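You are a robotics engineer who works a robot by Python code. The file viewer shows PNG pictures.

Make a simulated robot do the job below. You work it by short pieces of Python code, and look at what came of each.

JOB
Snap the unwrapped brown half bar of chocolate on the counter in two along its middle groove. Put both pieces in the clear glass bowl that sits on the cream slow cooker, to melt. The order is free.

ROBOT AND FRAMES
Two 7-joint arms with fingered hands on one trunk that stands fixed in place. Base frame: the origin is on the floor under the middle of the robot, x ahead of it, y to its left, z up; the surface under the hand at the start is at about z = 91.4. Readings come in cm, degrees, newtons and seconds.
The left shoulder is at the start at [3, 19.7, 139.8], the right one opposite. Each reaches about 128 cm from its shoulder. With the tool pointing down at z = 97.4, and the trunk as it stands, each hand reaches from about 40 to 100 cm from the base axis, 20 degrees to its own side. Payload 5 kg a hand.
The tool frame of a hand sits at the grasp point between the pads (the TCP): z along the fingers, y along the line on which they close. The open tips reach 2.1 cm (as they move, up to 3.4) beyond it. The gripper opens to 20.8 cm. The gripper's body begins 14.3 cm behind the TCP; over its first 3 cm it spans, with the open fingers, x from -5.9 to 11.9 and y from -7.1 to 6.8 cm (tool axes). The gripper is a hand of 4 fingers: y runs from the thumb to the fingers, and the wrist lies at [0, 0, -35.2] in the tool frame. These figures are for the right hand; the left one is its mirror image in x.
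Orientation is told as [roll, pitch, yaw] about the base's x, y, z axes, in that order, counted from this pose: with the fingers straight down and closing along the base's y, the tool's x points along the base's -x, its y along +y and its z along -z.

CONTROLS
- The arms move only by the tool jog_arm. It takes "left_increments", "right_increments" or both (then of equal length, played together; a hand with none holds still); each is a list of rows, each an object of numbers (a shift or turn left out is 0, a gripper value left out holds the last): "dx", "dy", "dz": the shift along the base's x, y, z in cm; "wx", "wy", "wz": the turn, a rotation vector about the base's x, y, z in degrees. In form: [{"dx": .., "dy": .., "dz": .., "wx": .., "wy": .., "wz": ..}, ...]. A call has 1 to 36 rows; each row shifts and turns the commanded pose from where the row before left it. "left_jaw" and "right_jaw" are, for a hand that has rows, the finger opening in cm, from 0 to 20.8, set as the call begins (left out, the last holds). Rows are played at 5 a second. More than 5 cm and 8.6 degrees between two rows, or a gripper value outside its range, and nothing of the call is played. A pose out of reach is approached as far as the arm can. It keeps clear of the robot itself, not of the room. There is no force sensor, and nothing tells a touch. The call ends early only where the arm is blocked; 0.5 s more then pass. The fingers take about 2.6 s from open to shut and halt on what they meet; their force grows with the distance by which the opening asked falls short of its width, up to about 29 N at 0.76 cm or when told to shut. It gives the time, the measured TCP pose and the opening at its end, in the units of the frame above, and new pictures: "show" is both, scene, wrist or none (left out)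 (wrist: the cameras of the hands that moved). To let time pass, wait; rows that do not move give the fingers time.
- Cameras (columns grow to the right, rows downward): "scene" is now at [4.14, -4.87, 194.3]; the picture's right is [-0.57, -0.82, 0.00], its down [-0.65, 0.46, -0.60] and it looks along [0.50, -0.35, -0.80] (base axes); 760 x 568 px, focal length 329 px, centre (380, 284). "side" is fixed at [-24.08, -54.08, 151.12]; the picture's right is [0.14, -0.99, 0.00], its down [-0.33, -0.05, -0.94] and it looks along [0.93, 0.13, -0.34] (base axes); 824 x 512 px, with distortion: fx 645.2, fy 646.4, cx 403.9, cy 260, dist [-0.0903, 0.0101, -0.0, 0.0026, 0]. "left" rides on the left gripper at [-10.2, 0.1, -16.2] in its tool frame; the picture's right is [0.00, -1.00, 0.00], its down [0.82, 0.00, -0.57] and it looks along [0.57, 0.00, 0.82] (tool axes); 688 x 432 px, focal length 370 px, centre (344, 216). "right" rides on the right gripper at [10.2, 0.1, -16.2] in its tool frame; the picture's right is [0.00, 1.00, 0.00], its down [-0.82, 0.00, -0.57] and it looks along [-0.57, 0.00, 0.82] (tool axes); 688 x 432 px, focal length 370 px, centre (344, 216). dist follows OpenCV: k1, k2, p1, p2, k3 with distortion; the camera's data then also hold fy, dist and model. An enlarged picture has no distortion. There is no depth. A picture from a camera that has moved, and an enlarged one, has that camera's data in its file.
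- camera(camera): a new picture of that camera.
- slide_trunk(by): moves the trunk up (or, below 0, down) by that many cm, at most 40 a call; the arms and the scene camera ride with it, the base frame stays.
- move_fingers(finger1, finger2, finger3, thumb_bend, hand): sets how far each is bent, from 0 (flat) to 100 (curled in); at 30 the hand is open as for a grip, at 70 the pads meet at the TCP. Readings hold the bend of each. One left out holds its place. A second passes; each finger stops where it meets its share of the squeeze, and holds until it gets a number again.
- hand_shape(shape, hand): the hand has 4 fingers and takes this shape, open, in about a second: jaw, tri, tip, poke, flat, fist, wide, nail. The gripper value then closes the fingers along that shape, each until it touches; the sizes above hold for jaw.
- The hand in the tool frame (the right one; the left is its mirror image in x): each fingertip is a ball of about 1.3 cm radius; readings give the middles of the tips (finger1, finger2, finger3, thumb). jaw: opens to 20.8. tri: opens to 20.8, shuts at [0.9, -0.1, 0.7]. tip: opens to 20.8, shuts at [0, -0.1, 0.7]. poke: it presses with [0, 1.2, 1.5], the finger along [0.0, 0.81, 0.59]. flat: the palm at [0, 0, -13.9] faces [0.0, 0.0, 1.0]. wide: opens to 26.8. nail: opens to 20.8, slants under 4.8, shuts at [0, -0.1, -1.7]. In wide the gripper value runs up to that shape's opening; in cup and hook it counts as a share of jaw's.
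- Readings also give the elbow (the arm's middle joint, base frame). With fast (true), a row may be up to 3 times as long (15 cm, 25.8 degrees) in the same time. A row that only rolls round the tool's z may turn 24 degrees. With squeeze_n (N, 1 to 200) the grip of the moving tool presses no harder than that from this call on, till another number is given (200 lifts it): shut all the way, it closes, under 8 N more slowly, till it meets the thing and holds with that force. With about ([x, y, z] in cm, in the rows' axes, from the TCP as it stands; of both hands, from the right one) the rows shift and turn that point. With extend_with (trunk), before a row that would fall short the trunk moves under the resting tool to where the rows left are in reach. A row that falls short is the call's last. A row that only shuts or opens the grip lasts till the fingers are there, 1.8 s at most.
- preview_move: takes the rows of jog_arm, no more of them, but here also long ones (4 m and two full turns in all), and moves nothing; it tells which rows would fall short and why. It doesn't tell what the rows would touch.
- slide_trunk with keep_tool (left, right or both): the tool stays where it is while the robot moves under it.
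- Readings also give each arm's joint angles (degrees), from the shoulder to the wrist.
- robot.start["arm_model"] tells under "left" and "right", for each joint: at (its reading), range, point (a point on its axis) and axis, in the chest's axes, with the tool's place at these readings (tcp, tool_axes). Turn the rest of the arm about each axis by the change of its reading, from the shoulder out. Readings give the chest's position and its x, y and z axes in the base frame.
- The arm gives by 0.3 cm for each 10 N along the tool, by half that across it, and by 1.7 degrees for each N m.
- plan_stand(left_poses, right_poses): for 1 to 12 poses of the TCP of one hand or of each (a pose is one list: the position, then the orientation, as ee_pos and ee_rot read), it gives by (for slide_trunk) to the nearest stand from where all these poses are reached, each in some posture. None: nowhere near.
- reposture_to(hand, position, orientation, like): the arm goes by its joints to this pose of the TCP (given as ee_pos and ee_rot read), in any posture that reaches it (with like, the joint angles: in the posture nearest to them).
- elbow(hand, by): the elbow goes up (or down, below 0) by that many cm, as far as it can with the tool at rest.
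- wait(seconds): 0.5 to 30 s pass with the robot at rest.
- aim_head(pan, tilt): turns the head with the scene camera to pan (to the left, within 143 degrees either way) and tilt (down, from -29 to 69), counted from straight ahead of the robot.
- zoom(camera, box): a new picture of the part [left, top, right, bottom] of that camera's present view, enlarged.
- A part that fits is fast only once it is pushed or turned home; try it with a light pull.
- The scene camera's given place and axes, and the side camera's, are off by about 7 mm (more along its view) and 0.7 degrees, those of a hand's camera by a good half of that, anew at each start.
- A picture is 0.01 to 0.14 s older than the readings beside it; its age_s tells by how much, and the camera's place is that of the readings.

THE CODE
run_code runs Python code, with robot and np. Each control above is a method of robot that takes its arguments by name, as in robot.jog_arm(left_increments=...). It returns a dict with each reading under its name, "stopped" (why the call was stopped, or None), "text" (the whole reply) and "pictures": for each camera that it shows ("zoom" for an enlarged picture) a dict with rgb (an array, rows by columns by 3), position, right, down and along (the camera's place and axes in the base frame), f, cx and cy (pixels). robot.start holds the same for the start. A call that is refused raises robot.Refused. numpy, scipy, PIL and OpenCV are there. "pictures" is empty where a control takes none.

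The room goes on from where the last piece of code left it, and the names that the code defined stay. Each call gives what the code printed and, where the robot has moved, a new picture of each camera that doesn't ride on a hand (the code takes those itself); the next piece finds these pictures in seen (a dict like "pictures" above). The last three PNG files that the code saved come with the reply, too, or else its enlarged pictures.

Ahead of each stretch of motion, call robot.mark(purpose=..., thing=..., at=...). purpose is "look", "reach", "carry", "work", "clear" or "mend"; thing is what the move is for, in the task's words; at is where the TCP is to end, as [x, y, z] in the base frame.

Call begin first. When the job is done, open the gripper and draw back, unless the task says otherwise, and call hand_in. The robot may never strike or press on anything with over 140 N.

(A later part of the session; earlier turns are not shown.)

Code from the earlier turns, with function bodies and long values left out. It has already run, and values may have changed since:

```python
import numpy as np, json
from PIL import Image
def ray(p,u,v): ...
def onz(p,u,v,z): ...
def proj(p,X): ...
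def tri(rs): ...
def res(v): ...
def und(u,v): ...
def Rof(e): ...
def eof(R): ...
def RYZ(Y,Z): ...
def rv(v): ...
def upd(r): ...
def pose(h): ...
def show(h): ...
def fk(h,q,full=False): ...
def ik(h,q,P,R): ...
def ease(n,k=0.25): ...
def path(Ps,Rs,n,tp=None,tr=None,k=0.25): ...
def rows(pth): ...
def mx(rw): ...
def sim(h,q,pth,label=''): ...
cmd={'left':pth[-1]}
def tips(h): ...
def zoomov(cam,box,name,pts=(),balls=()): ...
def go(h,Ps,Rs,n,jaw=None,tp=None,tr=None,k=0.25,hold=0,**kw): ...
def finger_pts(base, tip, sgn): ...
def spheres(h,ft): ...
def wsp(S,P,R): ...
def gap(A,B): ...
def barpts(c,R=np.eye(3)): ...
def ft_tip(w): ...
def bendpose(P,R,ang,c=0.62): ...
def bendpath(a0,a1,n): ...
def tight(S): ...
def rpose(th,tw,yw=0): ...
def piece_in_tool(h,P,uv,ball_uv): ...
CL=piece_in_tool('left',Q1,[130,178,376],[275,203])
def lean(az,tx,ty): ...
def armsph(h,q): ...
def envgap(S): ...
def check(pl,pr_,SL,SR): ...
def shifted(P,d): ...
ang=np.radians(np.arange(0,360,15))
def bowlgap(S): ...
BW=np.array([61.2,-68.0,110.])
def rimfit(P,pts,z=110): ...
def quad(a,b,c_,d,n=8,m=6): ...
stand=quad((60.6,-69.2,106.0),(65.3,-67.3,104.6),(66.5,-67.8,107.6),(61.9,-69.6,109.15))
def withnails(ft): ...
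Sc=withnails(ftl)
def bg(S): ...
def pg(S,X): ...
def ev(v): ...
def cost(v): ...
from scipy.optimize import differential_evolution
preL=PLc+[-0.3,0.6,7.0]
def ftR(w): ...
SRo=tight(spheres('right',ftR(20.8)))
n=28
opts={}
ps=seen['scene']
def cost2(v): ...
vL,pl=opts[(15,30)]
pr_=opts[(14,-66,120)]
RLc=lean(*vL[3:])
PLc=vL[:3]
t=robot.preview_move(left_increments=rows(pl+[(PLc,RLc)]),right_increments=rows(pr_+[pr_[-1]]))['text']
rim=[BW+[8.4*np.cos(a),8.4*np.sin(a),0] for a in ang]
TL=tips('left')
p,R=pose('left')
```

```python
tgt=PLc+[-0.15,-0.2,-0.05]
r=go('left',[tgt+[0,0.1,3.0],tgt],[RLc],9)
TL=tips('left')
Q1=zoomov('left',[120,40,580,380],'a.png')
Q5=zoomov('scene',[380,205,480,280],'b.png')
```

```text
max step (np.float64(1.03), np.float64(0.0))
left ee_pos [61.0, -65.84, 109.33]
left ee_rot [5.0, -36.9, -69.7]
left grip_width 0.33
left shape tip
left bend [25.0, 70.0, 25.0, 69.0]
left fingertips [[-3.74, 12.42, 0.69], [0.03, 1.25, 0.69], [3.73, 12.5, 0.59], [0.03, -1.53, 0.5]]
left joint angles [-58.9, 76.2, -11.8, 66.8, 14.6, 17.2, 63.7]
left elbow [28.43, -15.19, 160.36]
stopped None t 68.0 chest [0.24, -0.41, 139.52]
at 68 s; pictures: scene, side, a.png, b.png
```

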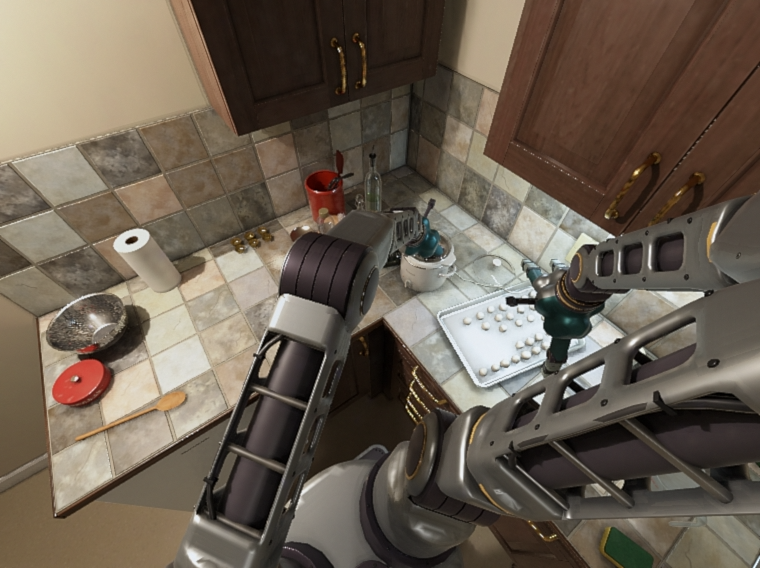

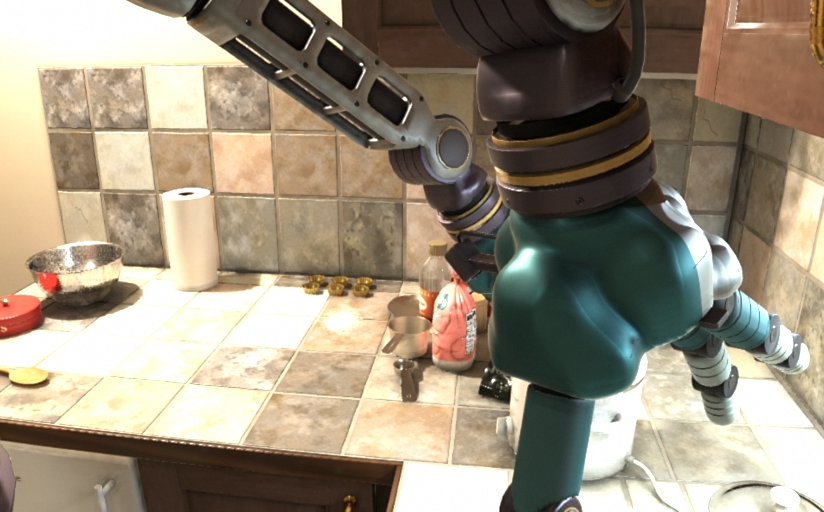

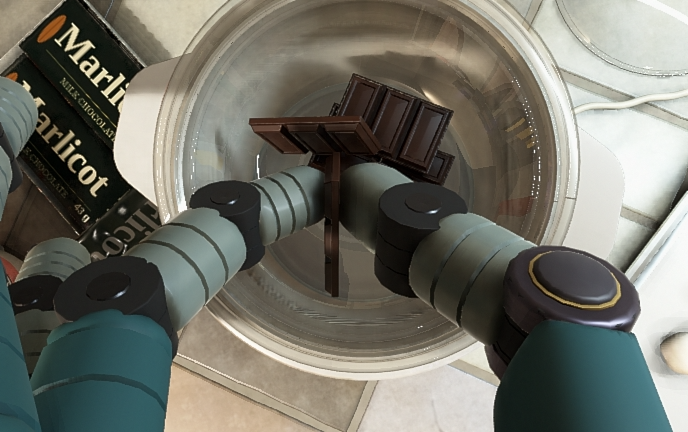

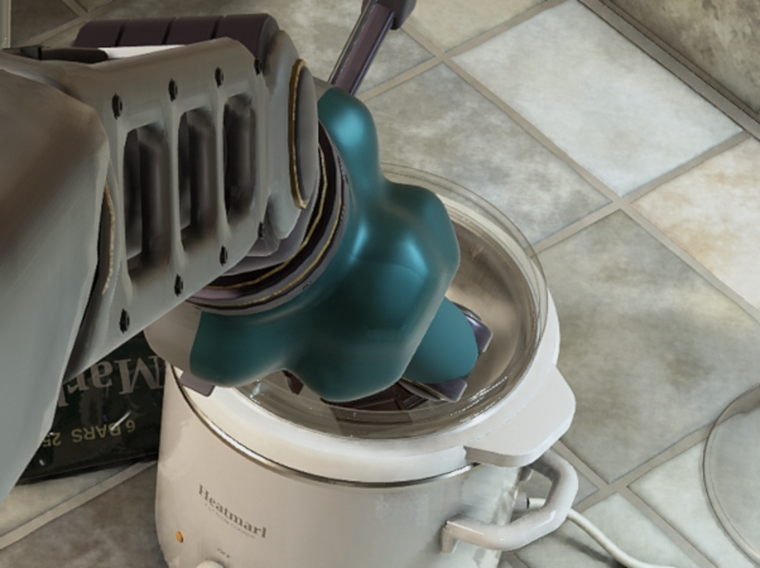

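```python
robot.mark(purpose='clear',thing='second piece of chocolate',at=[60.6,-64.8,117.0])
r=upd(robot.jog_arm(left_increments=[dict(dx=0.0)]*3,left_jaw=2.2));show('left')
Q1=zoomov('left',[120,40,580,380],'a.png')
r=go('left',[tgt+[0,0.1,3.0],tgt+[-0.4,1.1,7.6]],[RLc],8)
Q1=zoomov('left',[140,0,560,330],'c.png')
Q5=zoomov('scene',[380,205,480,280],'b.png')
```

```text
left ee_pos [61.0, -65.84, 109.36]
left ee_rot [5.0, -36.9, -69.8]
left grip_width 2.26
left shape tip
left bend [1.0, 66.0, 1.0, 66.0]
left fingertips [[-3.64, 16.02, -1.61], [0.04, 2.29, 0.82], [3.69, 16.07, -1.58], [-0.04, -2.62, 0.62]]
left joint angles [-58.9, 76.2, -11.9, 66.8, 14.6, 17.2, 63.7]
left elbow [28.43, -15.19, 160.36]
stopped None t 69.9 chest [0.23, -0.41, 139.52]
max step (np.float64(1.26), np.float64(0.0))
left ee_pos [60.52, -64.58, 116.99]
left ee_rot [5.0, -36.9, -69.7]
left grip_width 2.26
left shape tip
left bend [1.0, 66.0, 1.0, 66.0]
left fingertips [[-3.67, 16.14, -1.62], [0.04, 2.29, 0.82], [3.72, 16.11, -1.73], [-0.04, -2.62, 0.62]]
left joint angles [-60.7, 69.8, -13.3, 69.5, 14.5, 21.2, 64.5]
left elbow [26.94, -13.56, 165.52]
stopped None t 72.2 chest [0.23, -0.41, 139.52]
at 72 s; pictures: scene, side, a.png, c.png, b.png
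```

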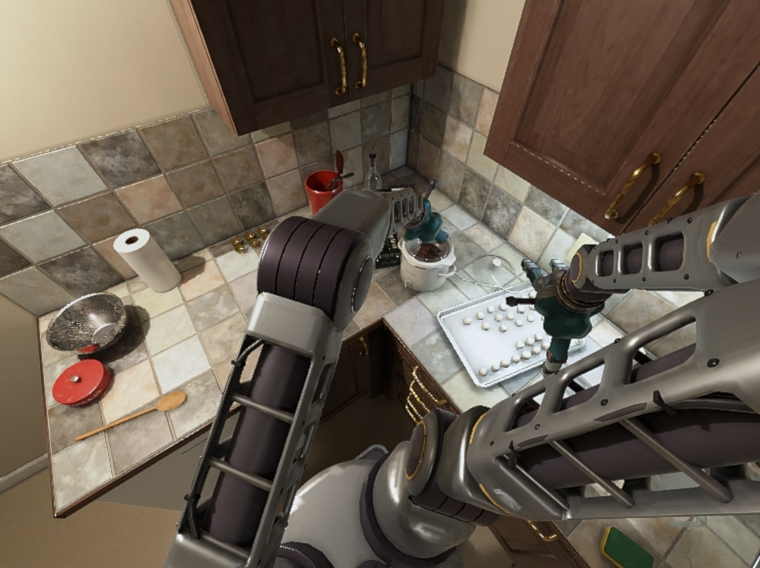

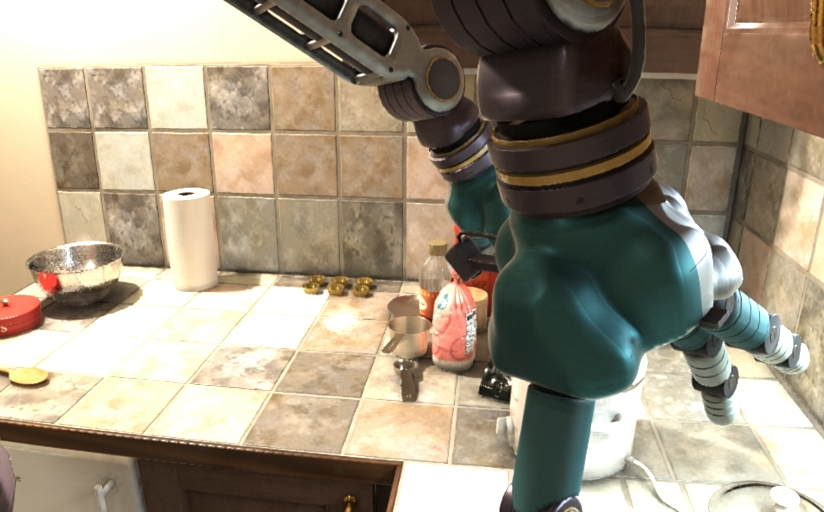

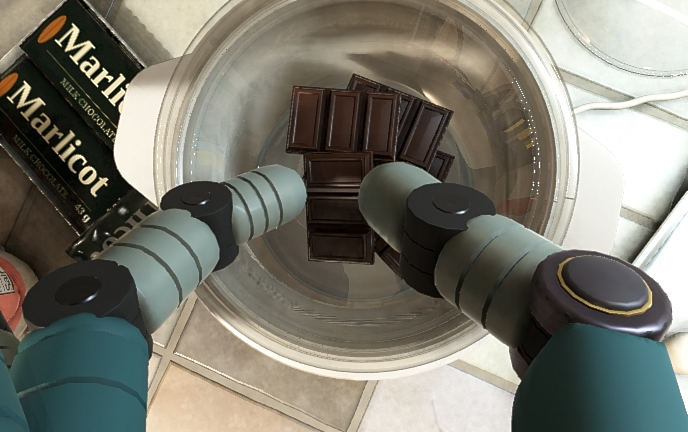

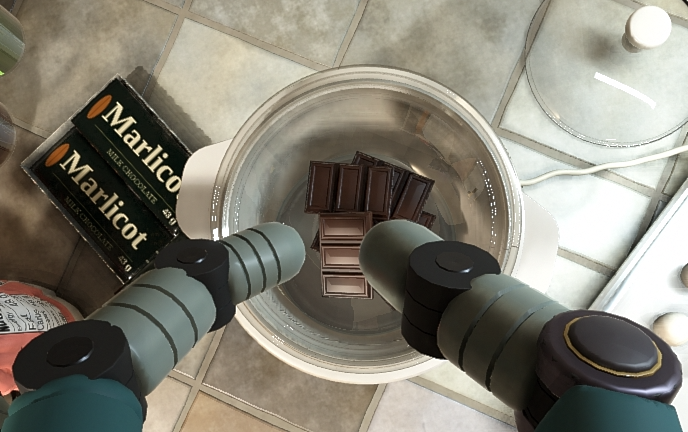

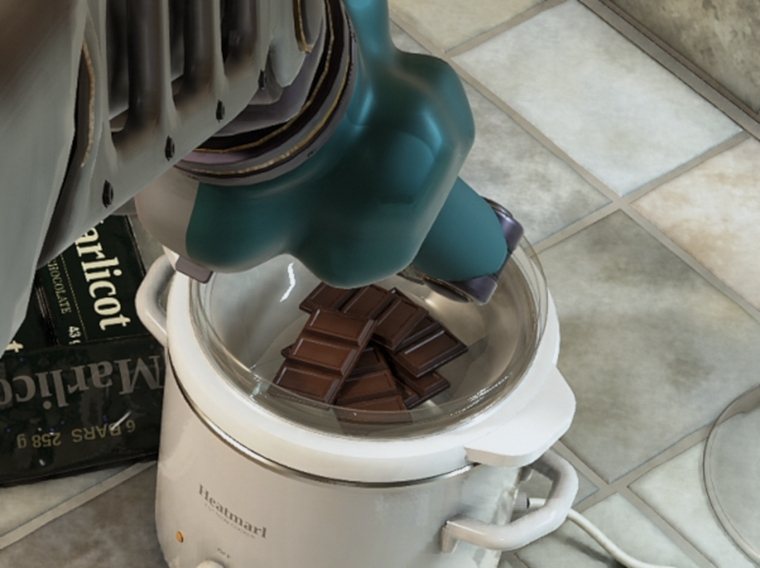

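```python
p,R=cmd['left'];n=18
end=np.array([60,-22,128.])
pl=path([p,[60,-58,123],[60,-42,127.5],end],[R,R],n,k=0.25)
def ftL(w):
    f_=ftR(w);return [[-3.7,16.3,-1.9],f_[1],[3.7,16.3,-1.9],f_[3]]
E=[envgap(wsp(tight(spheres('left',ftL(min(20.8,2.3+8*0.2*(i+1.5))))),*pl[i])) for i in range(n+1)]
print({k:round(float(min(e[k] for e in E)),1) for k in E[0]},[round(float(e['cooker']),1) for e in E[:10]])
check(pl,[cmd['right']]*(n+1),tight(spheres('left',ftL(20.8))),SRo)
t=robot.preview_move(left_increments=rows(pl))['text'];print(t)
assert t.startswith('every row') and min(min(e.values()) for e in E)>1.5
robot.mark(purpose='clear',thing='glass bowl',at=[60,-22,128])
r=upd(robot.jog_arm(left_increments=rows(pl),left_jaw=20.8));cmd['left']=pl[-1];show('left')
Q5=zoomov('scene',[390,215,470,295],'b.png')
a=robot.start['pictures']['scene']['rgb'];b=robot.camera(camera='scene')['pictures']['scene']['rgb']
Image.fromarray(np.concatenate([a[130:400,280:600],b[130:400,280:600]],1)).resize((1280,540)).save('a.png')
```

```text
{'cooker': 4.0, 'bag': 9.9, 'cup': 20.3, 'oil': 24.3, 'cab': 11.4, 'counter': 22.6} [4.0, 4.1, 4.8, 6.2, 8.1, 9.7, 11.0, 12.5, 14.3, 16.4]
hands [ 9.9 10.1 10.5 11.4 12.5 13.9 15.5 17.2 18.6 19.7 20.7 21.4 21.8 22.1
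 22.4 22.4 22.4 22.4 22.4]
left {'cooker': 4.2, 'bag': 9.9, 'cup': 20.3, 'oil': 24.3, 'cab': 11.4, 'counter': 22.8}
right {'cooker': 24.9, 'bag': 59.4, 'cup': 62.0, 'oil': 69.5, 'cab': 8.1, 'counter': 23.2}
ql [-30.  26.   0. 118.  12.  15.  38.] 7.693258143303619e-05 [ 25.  22. 183.] qr [ 48. -17. -23. 141. -35.  20.  -3.] 4.874859680553167e-06 [ -6. -30. 186.] (np.float64(3.41), np.float64(0.0)) (np.float64(0.0), np.float64(0.0))
every row is in reach
left fingertips at the last pose, as now bent (base frame): [[75.3, -17.4, 132.6], [62.3, -21.4, 127.5], [73.2, -11.8, 128.3], [57.7, -23.2, 127.4]]
left ee_pos [59.97, -21.84, 128.11]
left ee_rot [4.9, -36.7, -69.4]
left grip_width 20.78
left shape tip
left bend [1.0, 30.0, 1.0, 30.0]
left fingertips [[-3.67, 16.14, -1.62], [-0.08, 11.7, 0.86], [3.72, 16.11, -1.73], [0.06, -11.96, 0.6]]
left joint angles [-30.5, 25.6, -0.6, 118.7, 12.7, 14.9, 37.3]
left elbow [24.08, 22.13, 182.93]
stopped None t 76.2 chest [0.3, -0.27, 139.58]
at 76 s; pictures: scene, side, b.png, a.png
```

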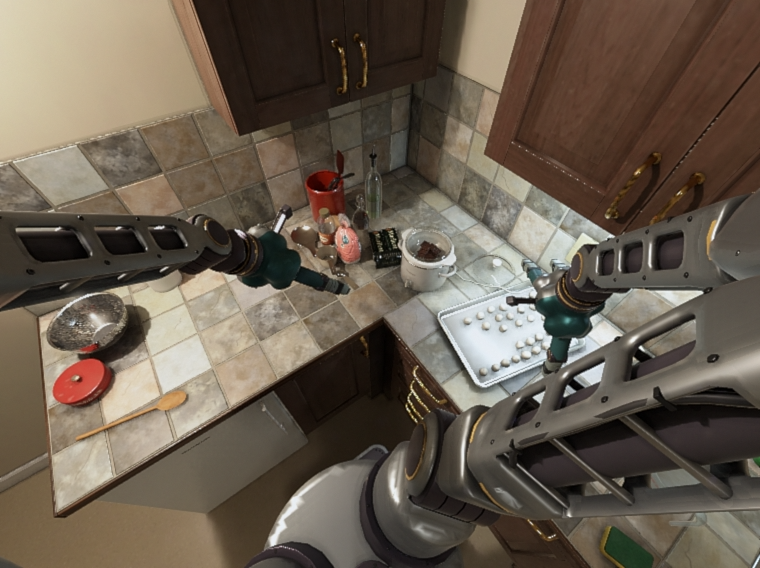

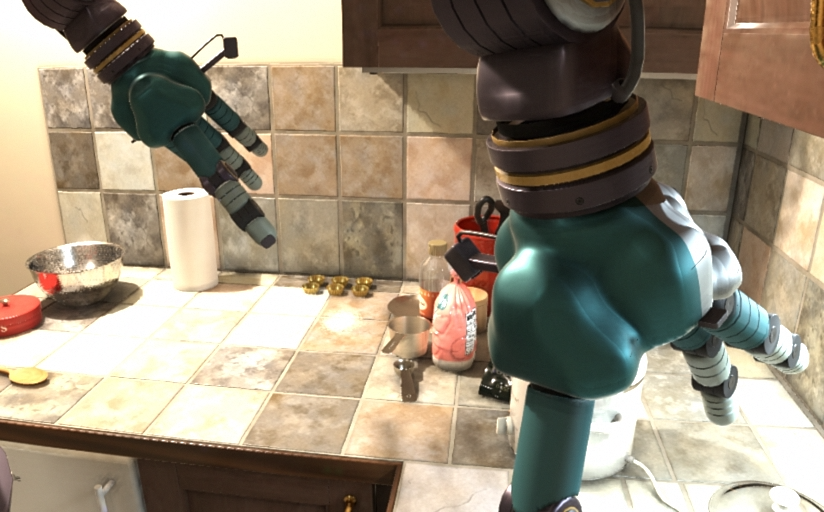

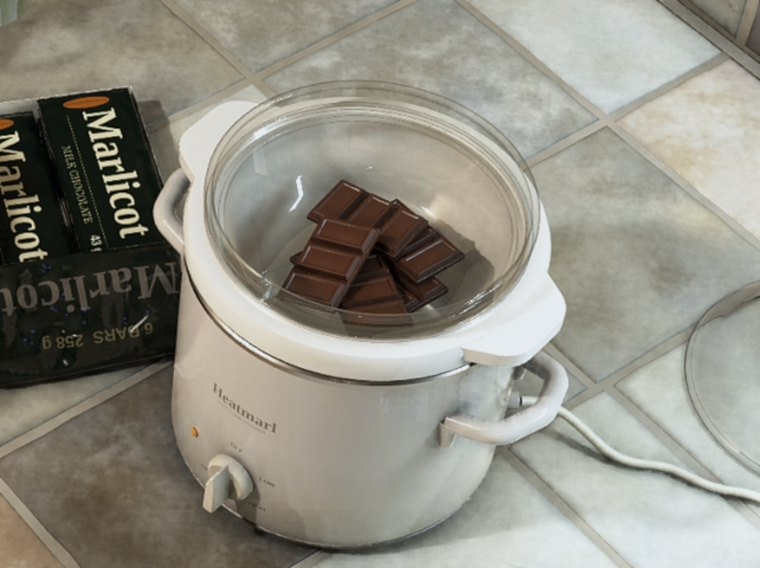

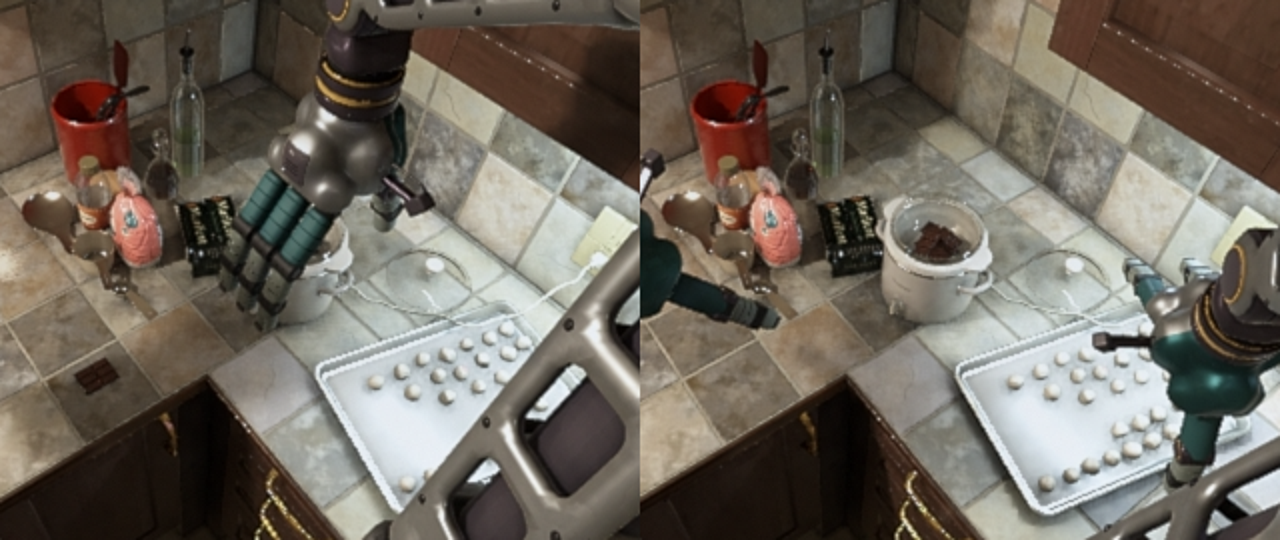

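Request:
hand_in()

```text
Handed in.
```

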